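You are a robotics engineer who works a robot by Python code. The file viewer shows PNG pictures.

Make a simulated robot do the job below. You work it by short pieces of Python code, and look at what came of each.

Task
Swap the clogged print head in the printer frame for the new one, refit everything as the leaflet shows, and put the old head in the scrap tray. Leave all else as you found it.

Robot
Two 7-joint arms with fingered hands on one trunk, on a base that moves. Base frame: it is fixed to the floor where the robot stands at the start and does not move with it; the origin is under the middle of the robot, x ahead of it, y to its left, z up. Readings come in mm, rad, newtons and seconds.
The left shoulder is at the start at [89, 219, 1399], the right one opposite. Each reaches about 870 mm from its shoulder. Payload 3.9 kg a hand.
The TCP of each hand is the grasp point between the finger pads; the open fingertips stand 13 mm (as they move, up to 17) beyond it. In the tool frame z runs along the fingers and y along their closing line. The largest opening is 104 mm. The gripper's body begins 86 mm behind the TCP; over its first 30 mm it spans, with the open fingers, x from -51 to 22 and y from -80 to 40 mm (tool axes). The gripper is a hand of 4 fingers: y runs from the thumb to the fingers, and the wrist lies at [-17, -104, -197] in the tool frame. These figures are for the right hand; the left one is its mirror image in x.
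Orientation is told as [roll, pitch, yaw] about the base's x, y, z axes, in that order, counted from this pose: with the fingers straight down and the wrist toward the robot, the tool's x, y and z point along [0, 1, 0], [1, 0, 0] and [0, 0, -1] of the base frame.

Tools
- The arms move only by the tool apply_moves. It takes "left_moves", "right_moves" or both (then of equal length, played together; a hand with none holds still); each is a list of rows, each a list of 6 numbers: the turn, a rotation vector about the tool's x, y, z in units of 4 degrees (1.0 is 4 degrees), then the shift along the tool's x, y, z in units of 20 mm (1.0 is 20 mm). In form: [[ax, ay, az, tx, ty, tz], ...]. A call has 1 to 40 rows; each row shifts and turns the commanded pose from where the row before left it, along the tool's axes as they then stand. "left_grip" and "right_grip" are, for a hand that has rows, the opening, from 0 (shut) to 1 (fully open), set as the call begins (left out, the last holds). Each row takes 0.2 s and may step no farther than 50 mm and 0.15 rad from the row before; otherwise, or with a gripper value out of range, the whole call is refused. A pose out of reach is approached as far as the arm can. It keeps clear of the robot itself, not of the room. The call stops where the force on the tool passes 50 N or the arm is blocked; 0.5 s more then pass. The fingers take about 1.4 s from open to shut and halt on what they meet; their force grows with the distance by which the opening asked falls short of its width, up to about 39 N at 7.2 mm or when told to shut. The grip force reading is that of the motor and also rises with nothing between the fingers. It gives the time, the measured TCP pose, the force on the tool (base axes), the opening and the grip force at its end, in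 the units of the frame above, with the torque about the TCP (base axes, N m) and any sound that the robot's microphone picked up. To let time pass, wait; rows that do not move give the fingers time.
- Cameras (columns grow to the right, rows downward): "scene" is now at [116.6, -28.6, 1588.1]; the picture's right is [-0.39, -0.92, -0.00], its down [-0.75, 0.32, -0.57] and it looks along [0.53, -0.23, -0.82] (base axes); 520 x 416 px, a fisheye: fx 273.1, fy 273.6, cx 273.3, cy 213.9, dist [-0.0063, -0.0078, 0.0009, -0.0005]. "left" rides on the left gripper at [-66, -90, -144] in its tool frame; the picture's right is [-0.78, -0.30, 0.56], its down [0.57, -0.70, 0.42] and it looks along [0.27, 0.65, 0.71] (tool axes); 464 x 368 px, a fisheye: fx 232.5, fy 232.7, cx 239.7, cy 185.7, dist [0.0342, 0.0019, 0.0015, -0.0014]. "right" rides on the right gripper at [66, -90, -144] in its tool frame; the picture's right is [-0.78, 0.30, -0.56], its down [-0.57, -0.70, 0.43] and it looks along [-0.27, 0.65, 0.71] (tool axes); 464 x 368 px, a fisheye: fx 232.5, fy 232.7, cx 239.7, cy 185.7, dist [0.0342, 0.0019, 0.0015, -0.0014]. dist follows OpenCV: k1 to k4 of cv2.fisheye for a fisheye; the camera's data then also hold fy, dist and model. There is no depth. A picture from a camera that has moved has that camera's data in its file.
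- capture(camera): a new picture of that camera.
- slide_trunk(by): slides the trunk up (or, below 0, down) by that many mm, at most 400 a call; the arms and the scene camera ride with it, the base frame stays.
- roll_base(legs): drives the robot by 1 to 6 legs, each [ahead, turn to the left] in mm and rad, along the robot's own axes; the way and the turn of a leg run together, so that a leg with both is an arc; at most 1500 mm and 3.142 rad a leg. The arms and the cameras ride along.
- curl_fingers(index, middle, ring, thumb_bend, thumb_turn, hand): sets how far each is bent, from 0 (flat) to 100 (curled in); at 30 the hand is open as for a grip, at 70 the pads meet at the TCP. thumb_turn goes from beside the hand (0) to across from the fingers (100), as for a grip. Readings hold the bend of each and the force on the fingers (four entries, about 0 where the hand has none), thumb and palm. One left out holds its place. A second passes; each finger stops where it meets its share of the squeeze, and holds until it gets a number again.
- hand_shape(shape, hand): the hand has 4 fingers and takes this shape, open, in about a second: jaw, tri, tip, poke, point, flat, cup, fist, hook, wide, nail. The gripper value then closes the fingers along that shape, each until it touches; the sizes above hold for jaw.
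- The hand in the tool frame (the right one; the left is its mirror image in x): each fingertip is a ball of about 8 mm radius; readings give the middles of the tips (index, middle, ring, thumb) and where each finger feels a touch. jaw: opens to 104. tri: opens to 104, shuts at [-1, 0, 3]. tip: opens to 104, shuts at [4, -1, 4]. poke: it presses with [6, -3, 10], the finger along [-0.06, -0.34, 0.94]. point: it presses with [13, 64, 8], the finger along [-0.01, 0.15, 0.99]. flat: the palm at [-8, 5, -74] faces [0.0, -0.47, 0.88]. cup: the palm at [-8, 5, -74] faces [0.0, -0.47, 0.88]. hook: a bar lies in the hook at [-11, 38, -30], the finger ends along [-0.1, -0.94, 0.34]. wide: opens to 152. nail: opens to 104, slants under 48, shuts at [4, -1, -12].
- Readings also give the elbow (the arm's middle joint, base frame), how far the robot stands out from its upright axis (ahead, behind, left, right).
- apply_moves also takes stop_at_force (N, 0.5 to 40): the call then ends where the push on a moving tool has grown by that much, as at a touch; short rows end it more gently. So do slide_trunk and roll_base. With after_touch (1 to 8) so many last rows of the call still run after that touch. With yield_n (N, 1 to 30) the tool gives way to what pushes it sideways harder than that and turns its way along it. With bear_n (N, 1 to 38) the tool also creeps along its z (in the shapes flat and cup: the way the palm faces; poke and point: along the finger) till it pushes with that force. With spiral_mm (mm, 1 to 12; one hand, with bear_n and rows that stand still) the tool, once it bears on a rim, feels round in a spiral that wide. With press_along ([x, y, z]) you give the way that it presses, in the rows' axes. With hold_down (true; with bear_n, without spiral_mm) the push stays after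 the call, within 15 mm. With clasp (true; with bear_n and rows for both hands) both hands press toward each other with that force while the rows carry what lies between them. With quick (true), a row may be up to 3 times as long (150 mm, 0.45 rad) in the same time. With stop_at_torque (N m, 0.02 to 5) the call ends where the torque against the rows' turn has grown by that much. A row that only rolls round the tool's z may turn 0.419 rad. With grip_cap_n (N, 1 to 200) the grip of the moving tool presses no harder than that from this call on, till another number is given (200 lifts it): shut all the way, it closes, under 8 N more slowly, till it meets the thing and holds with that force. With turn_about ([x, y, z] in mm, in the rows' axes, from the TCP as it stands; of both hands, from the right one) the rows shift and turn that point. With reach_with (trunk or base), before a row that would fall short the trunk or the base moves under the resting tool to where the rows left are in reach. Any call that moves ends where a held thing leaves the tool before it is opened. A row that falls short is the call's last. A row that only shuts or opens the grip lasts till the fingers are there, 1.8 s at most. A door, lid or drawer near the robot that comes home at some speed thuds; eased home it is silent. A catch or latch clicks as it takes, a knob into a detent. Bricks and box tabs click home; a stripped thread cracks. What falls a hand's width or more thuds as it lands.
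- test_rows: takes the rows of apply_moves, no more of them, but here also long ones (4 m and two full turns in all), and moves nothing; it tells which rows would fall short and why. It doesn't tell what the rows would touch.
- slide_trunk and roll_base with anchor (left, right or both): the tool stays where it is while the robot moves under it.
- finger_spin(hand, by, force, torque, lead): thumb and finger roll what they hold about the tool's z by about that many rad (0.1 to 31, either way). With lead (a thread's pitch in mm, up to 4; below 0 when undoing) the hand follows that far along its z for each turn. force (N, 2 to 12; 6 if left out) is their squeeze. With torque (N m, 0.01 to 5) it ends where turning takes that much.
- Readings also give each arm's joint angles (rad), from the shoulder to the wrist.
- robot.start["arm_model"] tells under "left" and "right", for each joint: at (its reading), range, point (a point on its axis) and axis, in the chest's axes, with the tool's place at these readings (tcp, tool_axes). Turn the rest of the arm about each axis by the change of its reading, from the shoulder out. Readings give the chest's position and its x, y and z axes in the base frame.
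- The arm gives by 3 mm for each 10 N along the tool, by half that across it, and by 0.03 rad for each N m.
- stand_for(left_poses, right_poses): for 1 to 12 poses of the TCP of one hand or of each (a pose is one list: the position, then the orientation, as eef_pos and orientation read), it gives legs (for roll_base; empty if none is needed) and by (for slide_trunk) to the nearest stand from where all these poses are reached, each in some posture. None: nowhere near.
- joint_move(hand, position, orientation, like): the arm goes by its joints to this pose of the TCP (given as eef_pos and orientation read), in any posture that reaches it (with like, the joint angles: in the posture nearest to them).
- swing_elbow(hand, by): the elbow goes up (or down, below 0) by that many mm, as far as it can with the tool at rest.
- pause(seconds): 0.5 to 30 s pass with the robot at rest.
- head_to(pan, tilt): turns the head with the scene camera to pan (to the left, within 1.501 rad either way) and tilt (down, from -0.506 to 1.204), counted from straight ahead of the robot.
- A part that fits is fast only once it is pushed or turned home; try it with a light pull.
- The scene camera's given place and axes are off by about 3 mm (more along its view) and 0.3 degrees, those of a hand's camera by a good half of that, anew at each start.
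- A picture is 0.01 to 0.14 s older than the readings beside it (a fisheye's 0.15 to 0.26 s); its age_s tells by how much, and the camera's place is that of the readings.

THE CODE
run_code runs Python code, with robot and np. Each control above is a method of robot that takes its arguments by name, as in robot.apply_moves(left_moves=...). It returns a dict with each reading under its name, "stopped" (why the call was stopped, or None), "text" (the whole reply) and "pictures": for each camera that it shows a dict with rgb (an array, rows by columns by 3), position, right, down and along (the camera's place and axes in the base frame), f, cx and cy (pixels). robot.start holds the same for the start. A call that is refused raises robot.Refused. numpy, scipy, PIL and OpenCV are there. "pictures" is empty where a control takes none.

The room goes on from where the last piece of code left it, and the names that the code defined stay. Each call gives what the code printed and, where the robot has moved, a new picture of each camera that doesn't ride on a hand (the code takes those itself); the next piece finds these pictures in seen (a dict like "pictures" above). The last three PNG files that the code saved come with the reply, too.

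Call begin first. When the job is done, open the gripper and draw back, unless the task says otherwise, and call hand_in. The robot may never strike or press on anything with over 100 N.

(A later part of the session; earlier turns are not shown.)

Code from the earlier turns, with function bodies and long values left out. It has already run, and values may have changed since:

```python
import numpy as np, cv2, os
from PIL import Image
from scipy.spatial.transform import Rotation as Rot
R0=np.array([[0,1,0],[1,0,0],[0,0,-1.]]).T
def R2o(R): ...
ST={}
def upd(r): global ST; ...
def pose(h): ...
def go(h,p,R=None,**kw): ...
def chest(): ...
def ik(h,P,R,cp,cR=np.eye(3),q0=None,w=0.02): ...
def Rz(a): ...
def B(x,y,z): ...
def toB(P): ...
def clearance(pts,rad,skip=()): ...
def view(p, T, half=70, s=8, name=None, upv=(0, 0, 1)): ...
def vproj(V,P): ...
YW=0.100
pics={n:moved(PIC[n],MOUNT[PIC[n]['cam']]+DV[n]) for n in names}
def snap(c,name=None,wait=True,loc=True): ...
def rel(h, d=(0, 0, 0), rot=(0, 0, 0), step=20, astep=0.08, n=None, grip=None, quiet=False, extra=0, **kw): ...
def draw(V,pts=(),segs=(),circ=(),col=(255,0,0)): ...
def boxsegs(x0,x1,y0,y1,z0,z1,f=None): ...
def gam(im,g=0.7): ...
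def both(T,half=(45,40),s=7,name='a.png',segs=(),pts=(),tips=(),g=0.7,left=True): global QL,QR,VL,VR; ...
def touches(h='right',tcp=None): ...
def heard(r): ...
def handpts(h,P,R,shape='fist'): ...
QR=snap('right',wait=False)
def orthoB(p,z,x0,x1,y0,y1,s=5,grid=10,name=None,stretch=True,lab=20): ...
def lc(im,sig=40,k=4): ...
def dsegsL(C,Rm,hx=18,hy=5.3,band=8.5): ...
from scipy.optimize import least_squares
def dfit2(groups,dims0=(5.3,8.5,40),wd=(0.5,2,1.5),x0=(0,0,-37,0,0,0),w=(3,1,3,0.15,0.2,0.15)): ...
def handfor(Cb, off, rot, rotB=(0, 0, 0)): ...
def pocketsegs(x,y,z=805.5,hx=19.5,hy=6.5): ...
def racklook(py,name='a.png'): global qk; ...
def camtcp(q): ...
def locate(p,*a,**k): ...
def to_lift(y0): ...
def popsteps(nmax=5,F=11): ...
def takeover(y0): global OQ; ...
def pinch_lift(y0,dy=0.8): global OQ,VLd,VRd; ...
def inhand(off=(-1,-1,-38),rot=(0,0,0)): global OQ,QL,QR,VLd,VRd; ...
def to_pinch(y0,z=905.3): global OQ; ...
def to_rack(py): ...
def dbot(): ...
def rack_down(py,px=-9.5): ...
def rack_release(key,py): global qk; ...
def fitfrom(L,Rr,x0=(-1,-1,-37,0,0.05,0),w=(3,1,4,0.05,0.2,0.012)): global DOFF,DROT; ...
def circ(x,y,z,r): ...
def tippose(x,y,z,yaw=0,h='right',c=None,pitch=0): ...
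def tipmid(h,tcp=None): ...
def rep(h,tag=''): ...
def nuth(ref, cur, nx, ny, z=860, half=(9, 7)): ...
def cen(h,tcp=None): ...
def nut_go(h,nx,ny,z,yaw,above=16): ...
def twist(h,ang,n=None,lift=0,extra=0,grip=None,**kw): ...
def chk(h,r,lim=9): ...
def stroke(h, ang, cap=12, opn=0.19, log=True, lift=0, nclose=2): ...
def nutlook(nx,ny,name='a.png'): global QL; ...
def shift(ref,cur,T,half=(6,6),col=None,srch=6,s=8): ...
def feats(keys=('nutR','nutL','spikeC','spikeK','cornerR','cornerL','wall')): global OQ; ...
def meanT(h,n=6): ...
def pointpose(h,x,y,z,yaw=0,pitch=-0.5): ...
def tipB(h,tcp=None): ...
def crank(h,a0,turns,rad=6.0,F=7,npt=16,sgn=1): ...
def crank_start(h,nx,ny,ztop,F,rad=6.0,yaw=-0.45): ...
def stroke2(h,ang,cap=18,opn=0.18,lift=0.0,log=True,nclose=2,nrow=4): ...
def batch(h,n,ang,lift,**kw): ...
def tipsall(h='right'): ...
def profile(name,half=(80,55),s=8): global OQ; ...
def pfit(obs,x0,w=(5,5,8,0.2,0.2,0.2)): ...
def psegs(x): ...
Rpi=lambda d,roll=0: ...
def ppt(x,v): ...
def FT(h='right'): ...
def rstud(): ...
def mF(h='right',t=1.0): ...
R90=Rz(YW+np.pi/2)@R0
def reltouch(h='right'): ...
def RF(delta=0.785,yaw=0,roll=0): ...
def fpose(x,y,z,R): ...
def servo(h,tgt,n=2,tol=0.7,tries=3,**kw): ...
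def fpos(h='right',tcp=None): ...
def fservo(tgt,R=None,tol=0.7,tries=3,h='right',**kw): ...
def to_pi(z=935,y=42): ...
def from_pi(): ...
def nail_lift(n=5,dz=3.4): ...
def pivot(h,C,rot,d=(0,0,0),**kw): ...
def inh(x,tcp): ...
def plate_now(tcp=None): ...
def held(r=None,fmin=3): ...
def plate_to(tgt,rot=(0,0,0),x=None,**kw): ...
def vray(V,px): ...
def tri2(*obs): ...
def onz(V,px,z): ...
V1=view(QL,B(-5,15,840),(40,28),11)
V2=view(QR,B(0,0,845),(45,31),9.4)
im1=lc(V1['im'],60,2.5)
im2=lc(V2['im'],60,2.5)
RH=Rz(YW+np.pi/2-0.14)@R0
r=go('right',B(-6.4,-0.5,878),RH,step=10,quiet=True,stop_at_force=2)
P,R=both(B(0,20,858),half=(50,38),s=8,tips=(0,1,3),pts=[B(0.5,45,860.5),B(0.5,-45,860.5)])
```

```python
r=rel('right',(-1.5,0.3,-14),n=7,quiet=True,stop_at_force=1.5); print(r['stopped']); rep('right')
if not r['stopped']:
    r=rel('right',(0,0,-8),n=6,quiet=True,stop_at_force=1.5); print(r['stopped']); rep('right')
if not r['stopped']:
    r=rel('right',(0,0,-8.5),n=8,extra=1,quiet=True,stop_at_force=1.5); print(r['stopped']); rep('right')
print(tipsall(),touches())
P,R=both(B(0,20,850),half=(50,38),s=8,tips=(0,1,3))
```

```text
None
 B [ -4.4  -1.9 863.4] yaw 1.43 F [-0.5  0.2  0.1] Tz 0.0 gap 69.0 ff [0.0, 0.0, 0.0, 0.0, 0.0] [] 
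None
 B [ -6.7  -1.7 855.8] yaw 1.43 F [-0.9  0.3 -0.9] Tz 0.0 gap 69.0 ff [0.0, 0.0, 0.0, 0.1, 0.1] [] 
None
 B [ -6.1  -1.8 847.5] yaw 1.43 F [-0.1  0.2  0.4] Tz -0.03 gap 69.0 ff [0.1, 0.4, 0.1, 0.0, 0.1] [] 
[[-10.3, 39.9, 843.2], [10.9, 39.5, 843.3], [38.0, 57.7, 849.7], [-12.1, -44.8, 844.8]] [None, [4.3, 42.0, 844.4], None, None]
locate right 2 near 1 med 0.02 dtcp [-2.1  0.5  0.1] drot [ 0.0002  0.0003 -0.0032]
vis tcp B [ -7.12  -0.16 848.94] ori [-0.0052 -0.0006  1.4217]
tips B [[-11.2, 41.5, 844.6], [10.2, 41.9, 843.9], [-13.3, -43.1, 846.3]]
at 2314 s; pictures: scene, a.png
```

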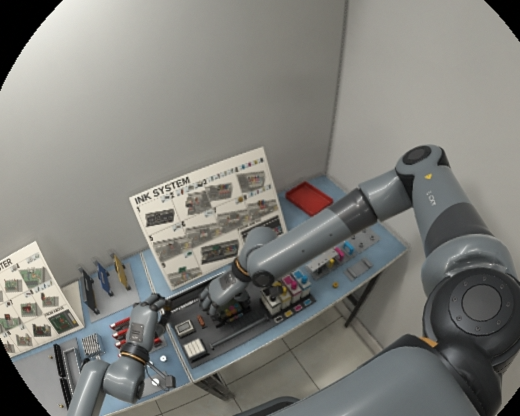

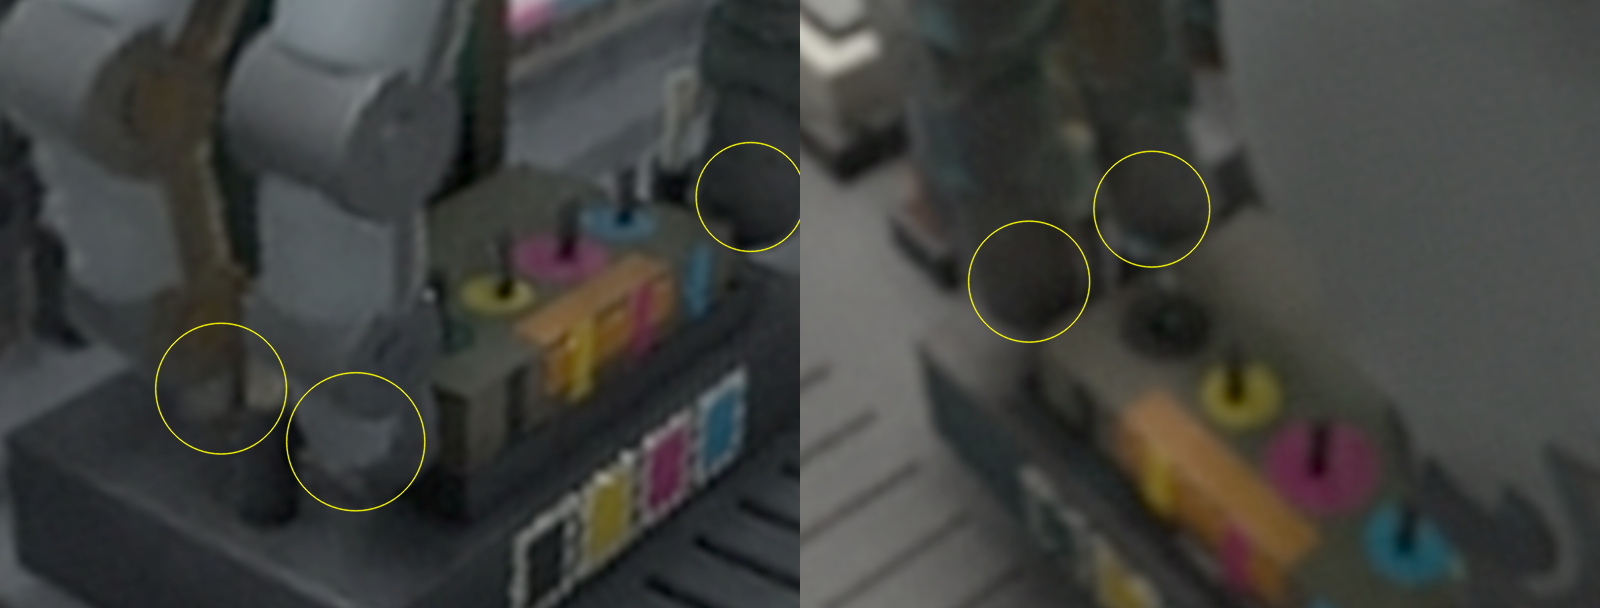

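```python
r=rel('right',(0.5,0,-0.5),rot=(0.018,0,0),n=2,extra=1,quiet=True,grip_cap_n=12); rep('right')
r=upd(robot.curl_fingers(index=55,middle=55,thumb_bend=57,hand='right')); rep('right'); print(tipsall(),touches(),reltouch())
r=upd(robot.pause(seconds=1)); rep('right')
P,R=both(B(0,0,850),half=(60,42),s=7)
```

```text
B [ -5.7  -1.6 847.1] yaw 1.42 F [ 1.1 -0.4  0.3] Tz 0.04 gap 69.0 ff [0.0, 0.3, 0.0, 0.0, 0.0] [] 
 B [ -5.6  -1.3 847.5] yaw 1.42 F [ 1.4 -0.1  0.6] Tz 0.02 gap 57.1 ff [3.7, 4.0, 0.0, 0.0, 7.6] [] 
[[-10.2, 35.1, 844.7], [11.5, 34.8, 844.7], [38.6, 58.0, 850.8], [-11.5, -37.3, 842.6]] [[-10.1, 29.3, 844.4], [10.9, 28.7, 843.9], None, [-11.4, -30.4, 841.9]] [[-0.9, -5.7, 0.2], [-0.3, -6.2, 0.7], None, [0.9, 6.9, 0.8]]
 B [ -5.7  -1.4 847.5] yaw 1.42 F [-0.1 -0.5  1.3] Tz 0.04 gap 57.1 ff [3.9, 4.1, 0.0, 0.1, 7.5] [] 
locate right 2 near 1 med 0.03 dtcp [-3.   1.5  0.4] drot [ 0.      0.     -0.0021]
vis tcp B [ -6.58   0.2  848.9 ] ori [-0.0043 -0.0174  1.422 ]
at 2318 s; pictures: scene, a.png
```

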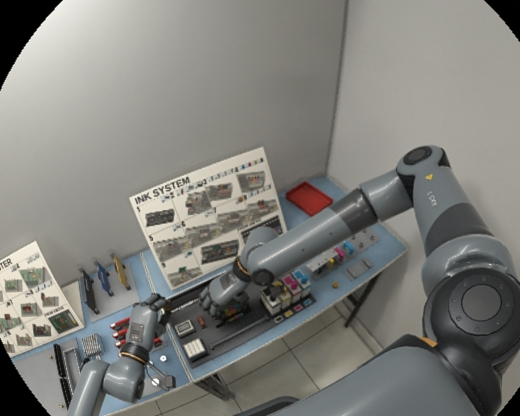

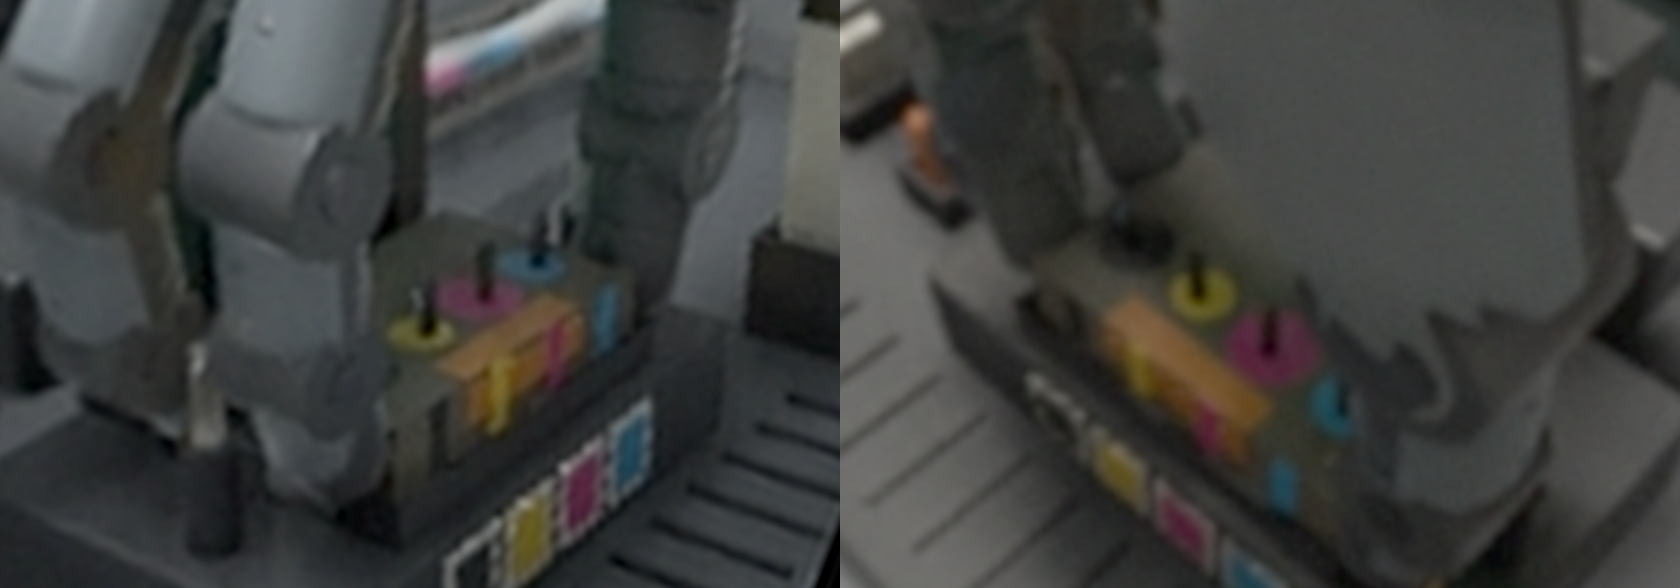

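```python
SEAT=dict(kin=pose('right'),tcp=(P,R),tips=np.array(ST['right_fingertips']),touch=ST['right_touch']); pics['seat_R']=QR; pics['seat_L']=QL
for i in range(4):
    r=rel('right',(0,0,2.2),n=2,extra=1,quiet=True,stop_at_force=5); rep('right'); print(reltouch(),heard(r))
    if r['stopped']: break
P,R=both(B(0,0,852),half=(60,42),s=7)
```

```text
B [ -4.9  -1.6 851.3] yaw 1.42 F [ 0.4  0.4 -0.8] Tz 0.01 gap 57.1 ff [3.8, 4.1, 0.0, 0.1, 7.4] [] 
[[-0.7, -6.3, 0.9], [-0.4, -6.5, 0.1], None, [-0.5, 6.4, 0.3]] []
 B [ -5.   -0.7 851.1] yaw 1.42 F [0.5 0.3 0.1] Tz 0.02 gap 56.8 ff [3.9, 3.9, 0.1, 0.0, 7.4] [] 
[[-1.2, -5.9, 0.5], [0.0, -6.6, 0.6], None, [-0.6, 5.3, 0.7]] []
 B [ -6.2  -2.6 854.1] yaw 1.42 F [-0.3 -0.6 -0.4] Tz 0.0 gap 56.8 ff [3.8, 3.5, 0.0, 0.1, 7.5] [] 
[[-0.7, -6.9, 0.2], [-0.8, -6.3, 0.5], None, [0.1, 6.3, 0.5]] []
 B [ -4.2  -1.2 854.7] yaw 1.42 F [ 0.6 -1.  -0.3] Tz 0.02 gap 56.8 ff [3.9, 3.6, 0.0, 0.1, 7.4] [] 
[[-0.6, -6.2, 1.1], [0.0, -5.4, 0.1], None, [0.5, 5.4, -0.2]] []
locate right 3 near 1 med 0.18 dtcp [-1.8  1.3  1.1] drot [ 0.0013 -0.0021 -0.0036]
vis tcp B [ -6.79  -0.52 856.26] ori [-0.0059 -0.0219  1.4226]
at 2321 s; pictures: scene, a.png
```

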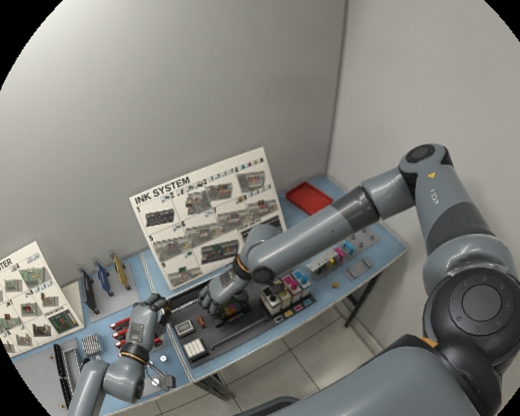

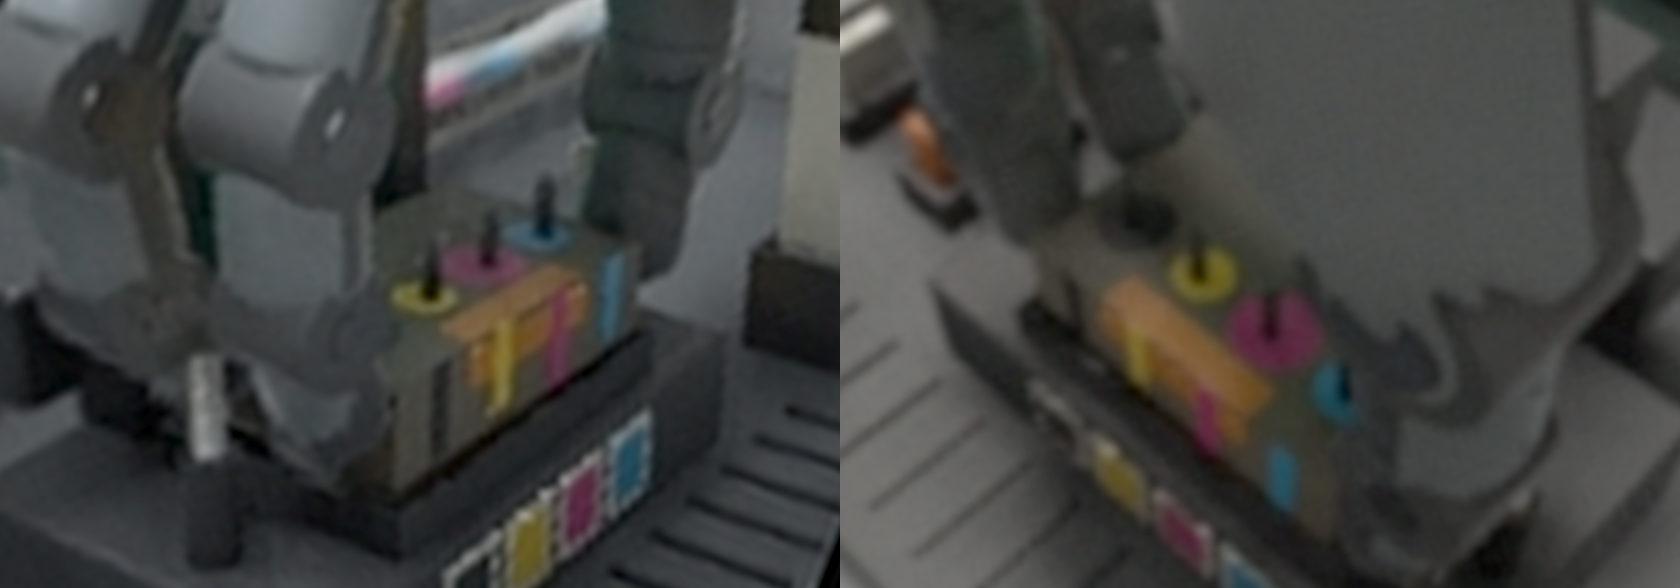

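```python
r=rel('right',(-1,0,22),step=4,quiet=True,stop_at_force=3); held(r)
r=rel('right',(-8,0,85),step=10,quiet=True,stop_at_force=4); held(r); rep('right')
P,R=both(B(0,0,836),half=(50,36),s=8); pics['pocket_R']=QR; pics['pocket_L']=QL; VPL,VPR=VL,VR
print(toB(np.array([860,-490,800.])))
for yaw in (0.3,0,-0.3,-0.6):
    for pit in (0,-0.25,-0.4):
        Rr=Rz(YW+yaw)@Rot.from_rotvec([0,pit,0]).as_matrix()@R0
        cp,cR=chest(); q_,e,mg,pts=ik('right',np.array([845,-485,825.]),Rr,cp,cR); print(yaw,pit,round(e,1),q_.round(2),clearance(*handpts('right',np.array([845,-485,845.]),Rr),skip=('table',)))
```

```text
B [-13.8  -1.1 962.6] yaw 1.42 F [-1.  -0.4 -0.1] Tz -0.03 gap 56.8 ff [3.8, 3.7, 0.0, 0.0, 7.5] [] 
locate right 10 near 0 med 0.2 dtcp [-1.1  0.6 -0.2] drot [ 0.0038  0.0012 -0.0007]
vis tcp B [-14.04   0.06 962.97] ori [-0.0051 -0.022   1.4237]
[ 271.96814264 -455.69815972  800.        ]
0.3 0 21.0 [ 0.9   0.64 -0.78  0.36  1.59 -0.46 -0.85] ('wall', 74)
0.3 -0.25 18.5 [ 0.99  0.65 -2.53  0.36  1.53  0.48  0.89] ('wall', 60)
0.3 -0.4 18.5 [ 0.94  0.66 -2.32  0.36  1.53  0.52  0.72] ('wall', 54)
0 0 15.6 [ 0.92  0.64 -1.08  0.36  1.59 -0.34 -0.34] ('leaf', 95)
0 -0.25 9.9 [ 0.99  0.64 -2.36  0.37  1.52  0.32  0.94] ('wall', 104)
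0 -0.4 8.5 [ 0.92  0.65 -2.05  0.37  1.53  0.36  0.67] ('wall', 104)
-0.3 0 11.2 [ 0.98  0.63 -1.58  0.37  1.57 -0.26  0.36] ('leaf', 65)
-0.3 -0.25 1.6 [ 0.93  0.63 -1.6   0.35  1.53 -0.05  0.43] ('leaf', 69)
-0.3 -0.4 0.0 [ 0.72  0.49 -0.22  0.42  0.78 -0.14 -0.15] ('leaf', 70)
-0.6 0 9.1 [ 1.04  0.59 -2.04  0.36  1.53 -0.27  1.06] ('leaf', 36)
-0.6 -0.25 0.2 [ 0.89  0.59 -1.63  0.31  0.53 -0.22  1.64] ('leaf', 32)
-0.6 -0.4 0.2 [ 0.79  0.61 -1.33  0.28 -0.42 -0.22  2.3 ] ('leaf', 30)
at 2328 s; pictures: scene, a.png
```

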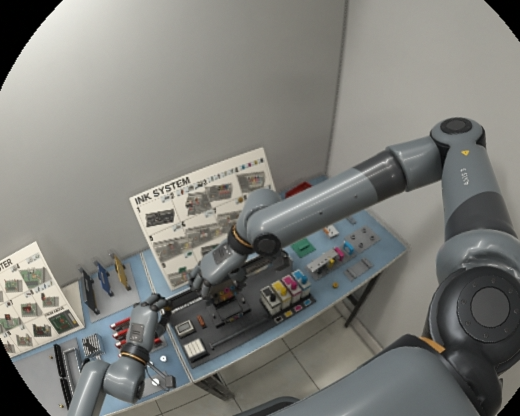

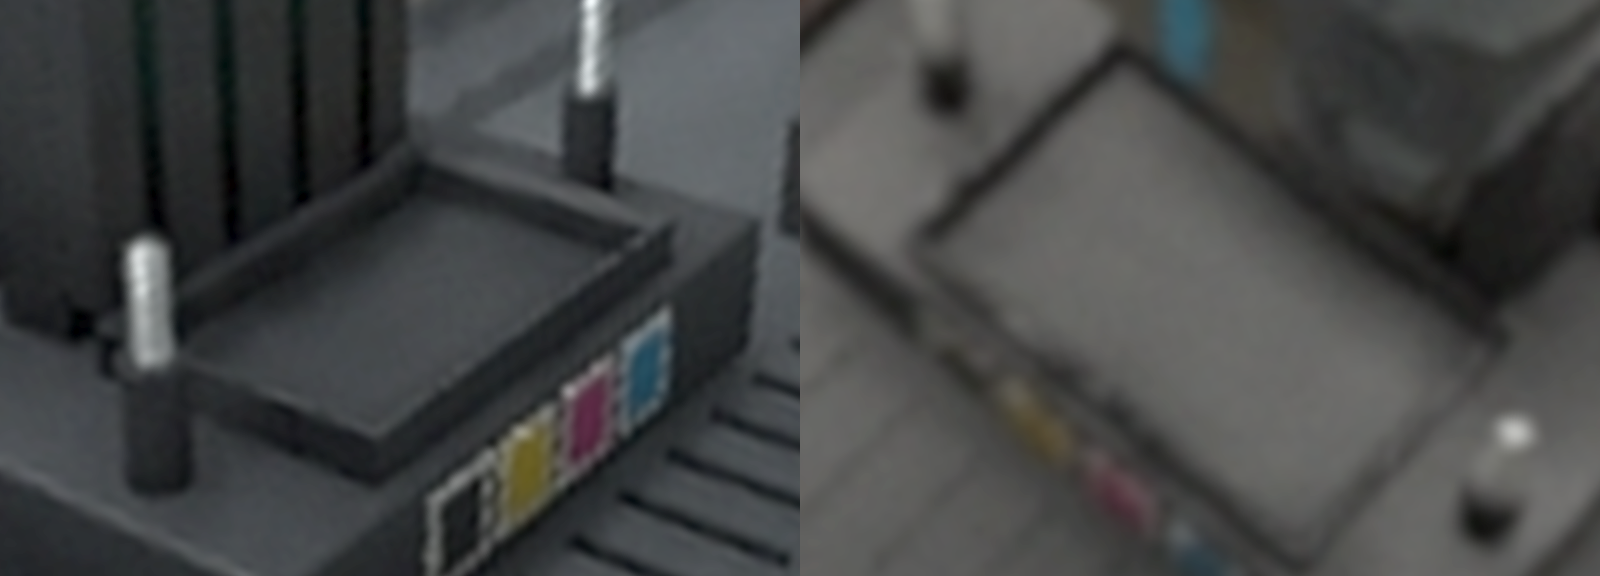

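```python
r=rel('right',(0,0,15),quiet=True); held(r)
r=go('right',B(20,-150,980),Rz(YW+0.8)@R0,step=15,astep=0.06,quiet=True,stop_at_force=5); held(r)
r=go('right',B(90,-380,980),Rz(YW)@R0,step=15,astep=0.06,quiet=True,stop_at_force=5); held(r)
r=upd(robot.slide_trunk(by=-90,anchor='both')); print(r['stopped'],ST['chest position'],ST['left_elbow'],ST['right_elbow']); rep('left'); rep('right')
r=go('right',B(190,-440,930),Rz(YW-0.1)@R0,step=15,quiet=True,stop_at_force=5); held(r)
q=snap('right'); pics['tray_R']=q; print(toB(q['position']))
orthoB(q,818,40,380,-600,-320,s=3.5,grid=20,name='a.png',stretch=False,lab=40)
Image.fromarray(cv2.resize(gam(q['rgb']),None,fx=2.2,fy=2.2,interpolation=cv2.INTER_CUBIC)).save('b.png')
```

```text
None [101.0, 0.6, 1202.7] [127.9, 432.5, 1004.6] [236.1, -498.2, 1290.4]
 B [ 36.2 141.5 918.3] yaw -0.53 F [-0.4  0.4  0.5] Tz -0.03 gap 4.3 ff [4.6, 4.7, 0.0, 0.0, 6.9] [] 
 B [  87.9 -378.9  980.4] yaw 0.0 F [-0.1 -0.1 -1.3] Tz -0.04 gap 56.8 ff [3.8, 3.5, 0.1, 0.0, 7.3] [] 
locate right 8 near 0 med 0.18 dtcp [-0.2  1.9 -0.9] drot [-0.0022 -0.0004  0.0001]
[ 108.03713315 -364.48272762 1076.03622043]
at 2354 s; pictures: scene, a.png, b.png
```

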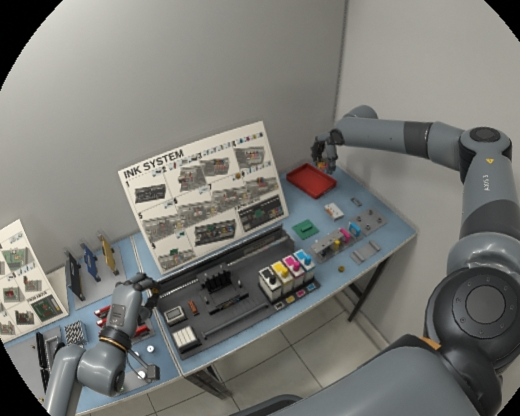

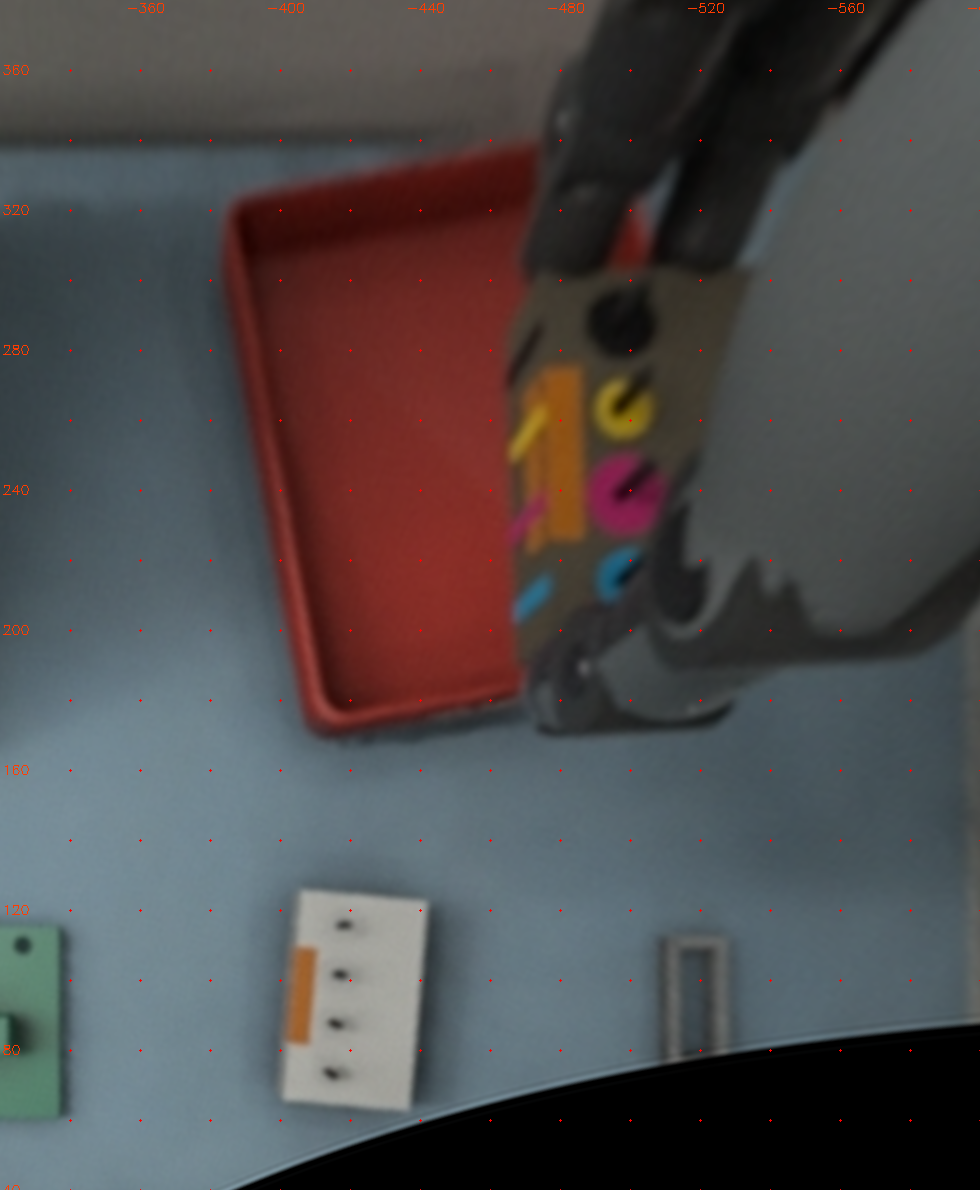

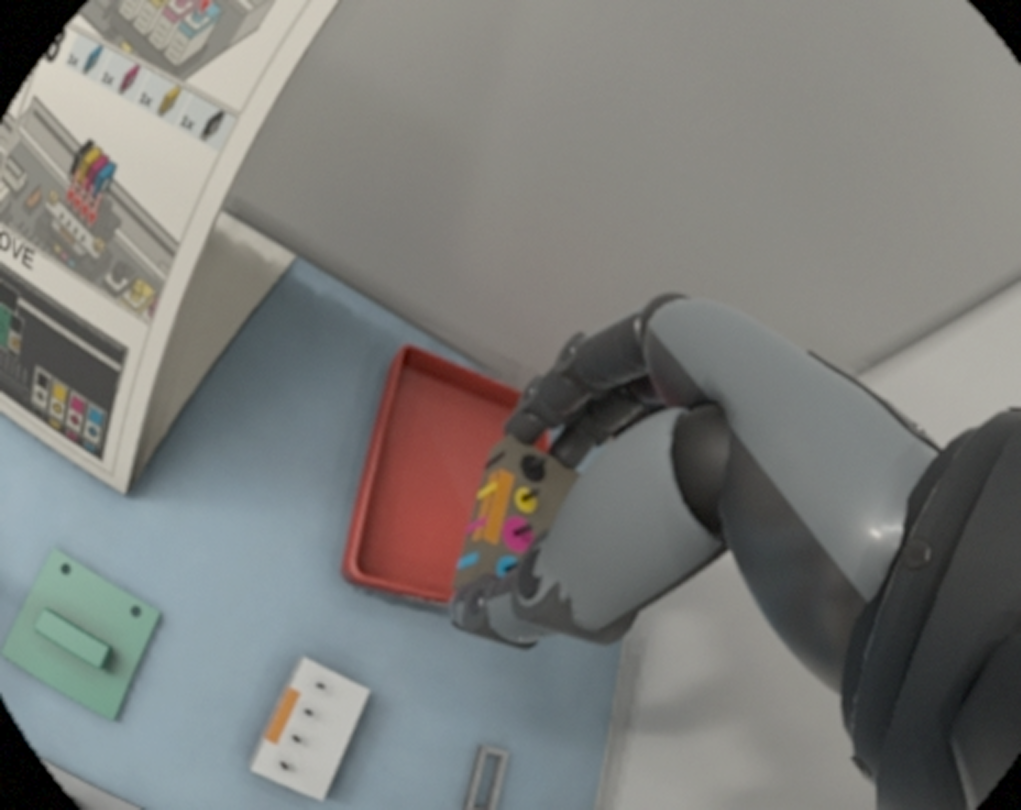

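```python
RT=Rz(YW+0.08)@Rot.from_rotvec([0,0,0]).as_matrix()@R0
r=go('right',B(241,-445,875),RT,step=12,quiet=True,stop_at_force=4); held(r); rep('right')
r=go('right',B(241,-445,838),RT,step=6,quiet=True,stop_at_force=2); held(r); rep('right')
q=snap('right'); print(toB(q['tcp'][0]))
V=view(q,B(250,-450,812),(110,85),5); Image.fromarray(gam(V['im'])).save('a.png')
```

```text
B [ 241.9 -444.4  874.5] yaw 0.08 F [ 0.1  0.5 -0.2] Tz -0.01 gap 56.8 ff [3.8, 3.4, 0.0, 0.0, 7.2] [] 
 B [ 241.3 -445.   836.8] yaw 0.08 F [ 0.7  0.4 -0.2] Tz -0.01 gap 56.8 ff [3.9, 3.4, 0.0, 0.2, 7.3] [] 
locate: too few 0
[ 242.45771489 -445.79841958  835.94249461]
at 2360 s; pictures: scene, a.png
```

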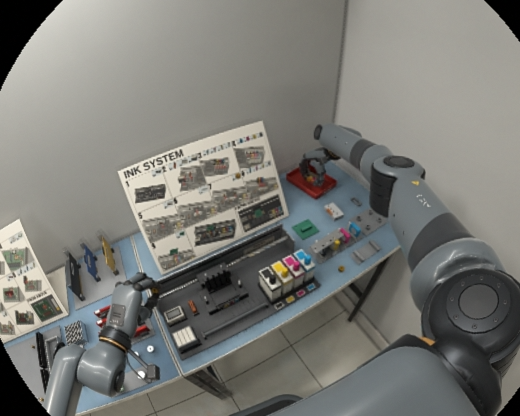

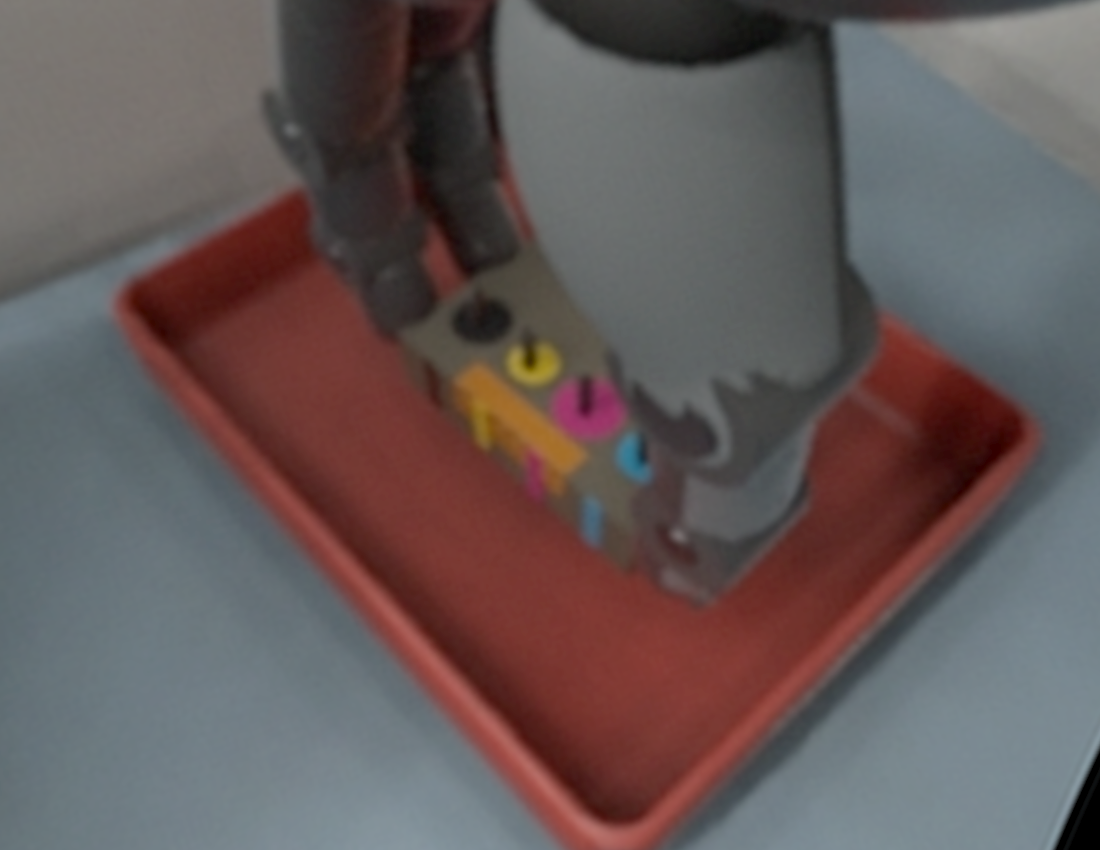

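```python
r=rel('right',(0,0,-22),n=14,quiet=True,stop_at_force=1.5); print(r['stopped']); rep('right'); print(touches())
if r['stopped'] and toB(pose('right')[0])[2]<825:
    r=upd(robot.curl_fingers(index=44,middle=43,thumb_bend=44,hand='right')); rep('right'); print(heard(r))
    r=rel('right',(0,0,60),step=8,quiet=True,stop_at_force=3); print(r['stopped'])
    r=go('right',B(175,-455,900),Rz(YW)@R0,quiet=True,stop_at_force=4)
    q=snap('right'); pics['tray_done']=q; print(toB(q['position']))
    orthoB(q,817,40,340,-560,-340,s=3.5,grid=20,name='a.png',stretch=False,lab=40)
```

```text
stopped in row 12 (right hand): the force on the tool changed by as much as was asked; the commanded pose now lies on the row's line, as far along as the tool got
 B [ 238.9 -443.   821.4] yaw 0.08 F [0.5 0.4 0.8] Tz -0.02 gap 56.9 ff [3.7, 3.7, 0.0, 0.0, 7.1] [] stopped in row 12 (right hand): the force on the tool changed by as much as was asked; the commanded pose now lies on the row's line, as far along as the tool got
[[268.4, -432.0, 817.7], [272.5, -452.5, 816.7], None, [209.0, -443.2, 817.2]]
 B [ 238.8 -443.1  821. ] yaw 0.08 F [-0.3  0.6  0.6] Tz -0.01 gap 70.2 ff [0.0, 0.0, 0.0, 0.0, 0.1] [] 
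[]
None
locate right 6 near 0 med 0.18 dtcp [-0.9  0.9 -1.1] drot [-0.0046 -0.0007 -0.001 ]
[  86.42445449 -388.10576455 1044.48532389]
at 2370 s; pictures: scene, a.png
```

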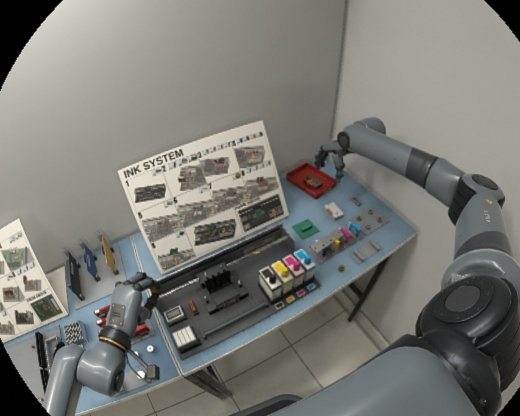

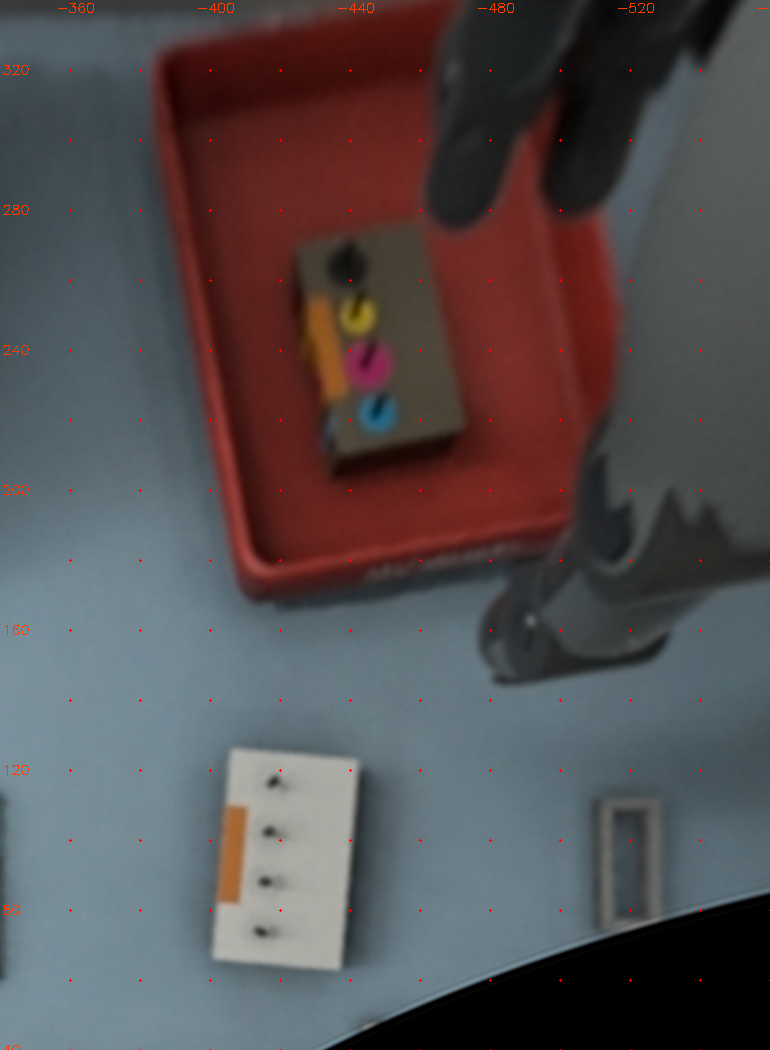

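```python
def headsegs(x):
    C=B(*x[:3]);Rm=Rz(YW)@Rot.from_rotvec(x[3:]).as_matrix();f=lambda v:C+Rm@np.array(v,float)
    return boxsegs(-18,18,-30,30,0,0,f)+[(f((-18,-30,0)),f((-18,-30,-16))),(f((-18,30,0)),f((-18,30,-16))),(f((-18,-30,-16)),f((-18,30,-16)))]+[(f((-5,y,0)),f((-5,y,8.5))) for y in(-21,-7,7,21)]
xn=np.array([94.65,-421.8,816.6,0,0,-np.pi/2-0.083])
RNH=Rz(YW)@Rot.from_rotvec([0,0,0]).as_matrix()@Rz(-0.228)@Rot.from_rotvec([0,-0.018,0]).as_matrix()@R0
r=upd(robot.curl_fingers(index=42,middle=40,thumb_bend=41,hand='right'))
r=go('right',B(96,-416,890),RNH,quiet=True,stop_at_force=4)
r=go('right',B(96,-416,845),RNH,step=8,quiet=True,stop_at_force=2); rep('right')
q=snap('right'); print(toB(q['tcp'][0]).round(1),R2o(q['tcp'][1])-[0,0,YW],toB(q['position']))
V=view(q,B(95,-420,815),(55,45),9); V['im']=gam(V['im']); draw(V,segs=headsegs(xn)); Image.fromarray(V['im']).save('a.png'); VN=V
```

```text
B [  95.5 -415.7  843.5] yaw -0.23 F [-0.3  0.3 -0.2] Tz 0.0 gap 75.8 ff [0.1, 0.1, 0.1, 0.0, 0.0] [] 
locate right 4 near 0 med 0.07 dtcp [ 0.2  0.7 -0.3] drot [-0.0052 -0.0015  0.0023]
[  97.2 -414.   842.6] [-0.00851394 -0.01497969 -0.22530555] [  22.59537056 -328.53047825  987.00289529]
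at 2378 s; pictures: scene, a.png
```

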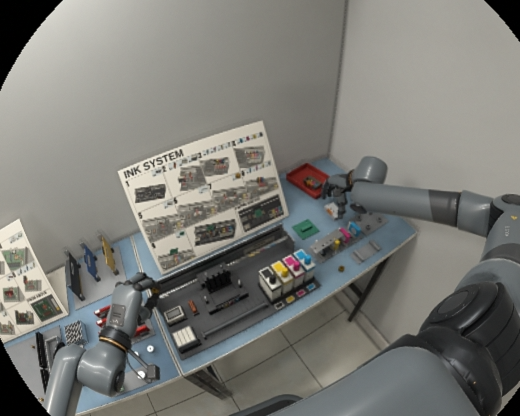

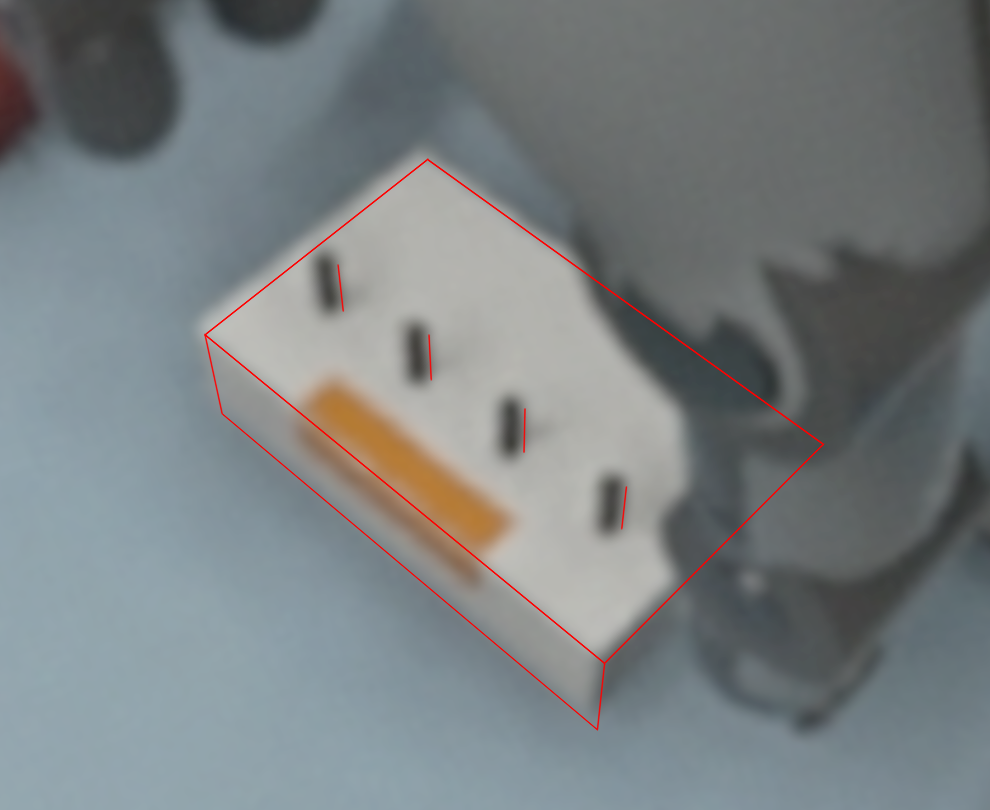

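```python
HP={'FL':(-18,30,0),'FR':(-18,-30,0),'BL':(18,30,0),'BR':(18,-30,0),'FLb':(-18,30,-16),'FRb':(-18,-30,-16),'K':(-5.8,21,4.2),'Y':(-5.8,7,4.2),'M':(-5.8,-7,4.2),'C':(-5.8,-21,4.2),'oL':(-11.5,14,0),'oR':(-11.5,-14,0)}
def hfit(obs,x0,w=(5,5,0.3,0.005,0.005,0.1)):
    x0=np.array(x0,float)
    def res(x):
        C=B(*x[:3]);Rm=Rz(YW)@Rot.from_rotvec([x[3],x[4],0]).as_matrix()@Rz(x[5]);o=[]
        for V,D in obs:
            for k,px in D.items(): o+=list((np.array(vproj(V,C+Rm@np.array(HP[k],float)))-px)/V['s'])
        return np.r_[np.array(o)/0.4,(x-x0)/np.array(w)]
    s=least_squares(res,x0);print('head',s.x[:3].round(2),s.x[3:].round(3),'res',(s.fun[:-6]*0.4).round(1));return s.x
def hframe(x): return B(*x[:3]),Rz(YW)@Rot.from_rotvec([x[3],x[4],0]).as_matrix()@Rz(x[5])
def headsegs(x):
    C,Rm=hframe(x);f=lambda v:C+Rm@np.array(v,float)
    return boxsegs(-18,18,-30,30,0,0,f)+[(f((-18,-30,0)),f((-18,-30,-16))),(f((-18,30,0)),f((-18,30,-16))),(f((-18,-30,-16)),f((-18,30,-16)))]+[(f((-5.8,y,0)),f((-5.8,y,8.5))) for y in(-21,-7,7,21)]
xn=hfit([(VN,{'FL':(197,325),'BL':(425,147),'FR':(601,657),'FRb':(597,727),'K':(327,282),'Y':(415.5,352),'M':(511,426),'C':(611,504),'oL':(335,376),'oR':(516,521)})],xn)
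C,Rm=hframe(xn); print('tcp in head frame',(Rm.T@(q['tcp'][0]-C)).round(2)); QN=q
qs=pics['seat_R']; V=view(qs,B(0,0,846),(55,45),9); V['im']=gam(V['im'],0.55); draw(V,segs=headsegs(np.array([0,-0.7,847.6,0,0,0]))); Image.fromarray(V['im']).save('a.png'); VS=V
```

```text
head [  95.76 -421.97  816.85] [-0.002 -0.001 -1.653] res [ 0.1  0.2 -0.5  0.6 -0.5 -0.3 -0.8 -0.6  0.2  0.3  0.2  0.3  0.1  0.2 -0.   0.1  0.3 -0.4  0.8 -0.1]
tcp in head frame [-7.98  0.79 25.8 ]
at 2378 s; pictures: a.png
```

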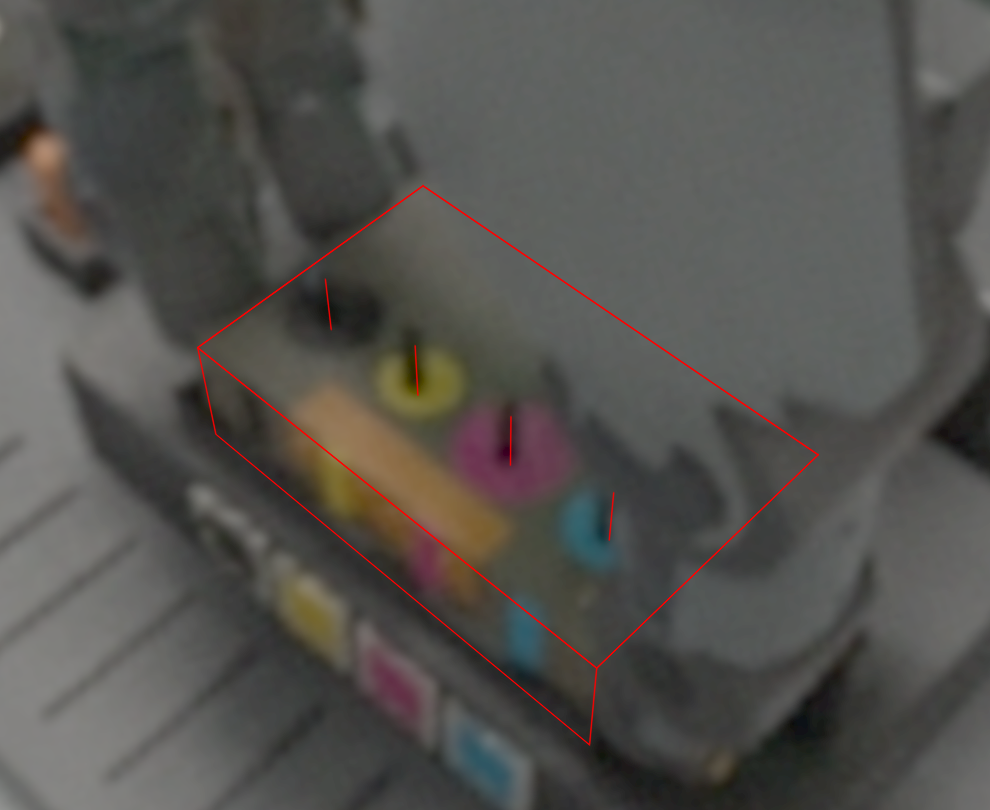

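```python
def hrel(tgt,cur,Rm=Rm,**kw):
    d=Rz(-YW)@Rm@(np.array(tgt,float)-cur); return rel('right',d,quiet=True,**kw)
r=hrel((-6.2,0.6,0.7),np.array([-7.98,0.79,25.8]),n=14,extra=1,stop_at_force=1.5); print(r['stopped']); rep('right'); print(tipsall())
q=snap('right'); V=view(q,B(95,-420,815),(55,45),9); V['im']=gam(V['im']); draw(V,segs=headsegs(xn)); Image.fromarray(V['im']).save('a.png'); VN=V
print('tcp in head frame',(Rm.T@(q['tcp'][0]-C)).round(2))
```

```text
None
 B [  96.2 -417.5  817.7] yaw -0.23 F [0.4 0.1 0.5] Tz -0.02 gap 75.8 ff [0.1, 0.0, 0.1, 0.2, 0.0] [] 
[[141.0, -416.4, 814.9], [139.6, -438.6, 814.8], [151.8, -466.3, 820.7], [49.8, -407.5, 814.0]]
locate right 2 near 0 med 0.13 dtcp [ 0.7  1.  -0.2] drot [-0.0038 -0.001   0.0004]
tcp in head frame [-6.06  0.55  0.92]
at 2382 s; pictures: scene, a.png
```

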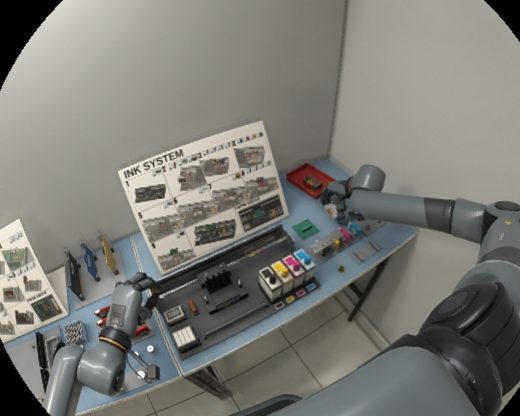

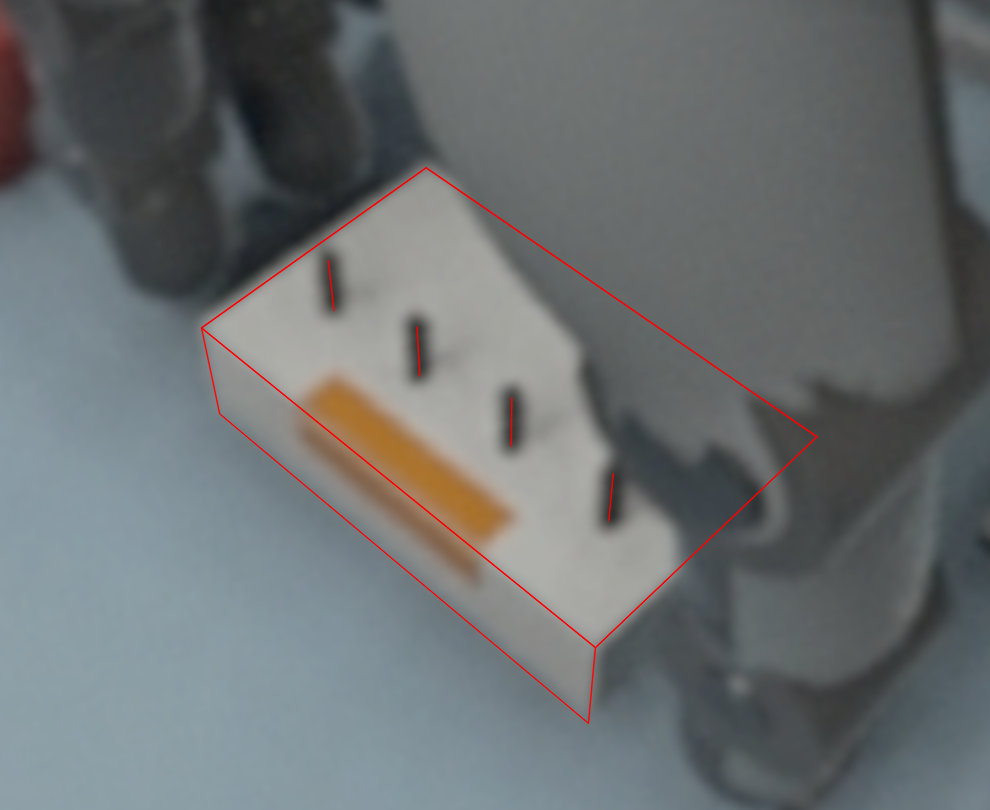

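```python
r=rel('right',(0,0,-0.5),n=1,extra=1,quiet=True,grip_cap_n=12)
r=upd(robot.curl_fingers(index=55,middle=55,thumb_bend=57,hand='right')); rep('right'); print(tipsall(),touches(),reltouch(),ST['right_fingertips'],SEAT['tips'].tolist())
r=rel('right',(0,0,8),n=4,extra=1,quiet=True); rep('right'); held(r); print(reltouch())
q=snap('right'); P,R=q['tcp']; V=view(q,P+R@np.array([-6,0,3.]),(55,45),9); V['im']=gam(V['im']); Image.fromarray(V['im']).save('a.png'); VN=V; QN=q
```

```text
B [  96.3 -417.6  817.7] yaw -0.23 F [-0.4  0.4  0.7] Tz 0.02 gap 57.0 ff [4.0, 2.9, 0.1, 0.1, 6.6] [] 
[[134.1, -416.0, 813.1], [131.6, -437.8, 814.8], [151.9, -466.4, 820.8], [63.1, -408.9, 813.6]] [[128.7, -415.9, 812.9], [126.0, -436.9, 814.3], None, [69.0, -409.3, 813.2]] [[-1.2, -5.3, 0.1], [-0.3, -5.7, 0.5], None, [0.9, 5.9, 0.5]] [[10.1, 36.4, 5.1], [-11.8, 38.9, 3.5], [-35.1, 65.2, -1.9], [1.0, -34.4, 3.6]] [[9.9, 35.3, 3.4], [-11.6, 38.2, 3.6], [-35.1, 65.2, -1.9], [1.6, -35.7, 3.6]]
 B [  95.4 -417.4  825.5] yaw -0.23 F [ 0.4 -0.3 -0.8] Tz -0.01 gap 57.0 ff [3.9, 2.7, 0.0, 0.1, 6.5] [] 
[[-0.8, -5.7, 0.7], [0.1, -6.2, -0.1], None, [0.5, 5.5, 0.5]]
locate right 2 near 0 med 0.11 dtcp [-0.2  1.2  0.2] drot [-0.0034 -0.001   0.0026]
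at 2385 s; pictures: scene, a.png
```

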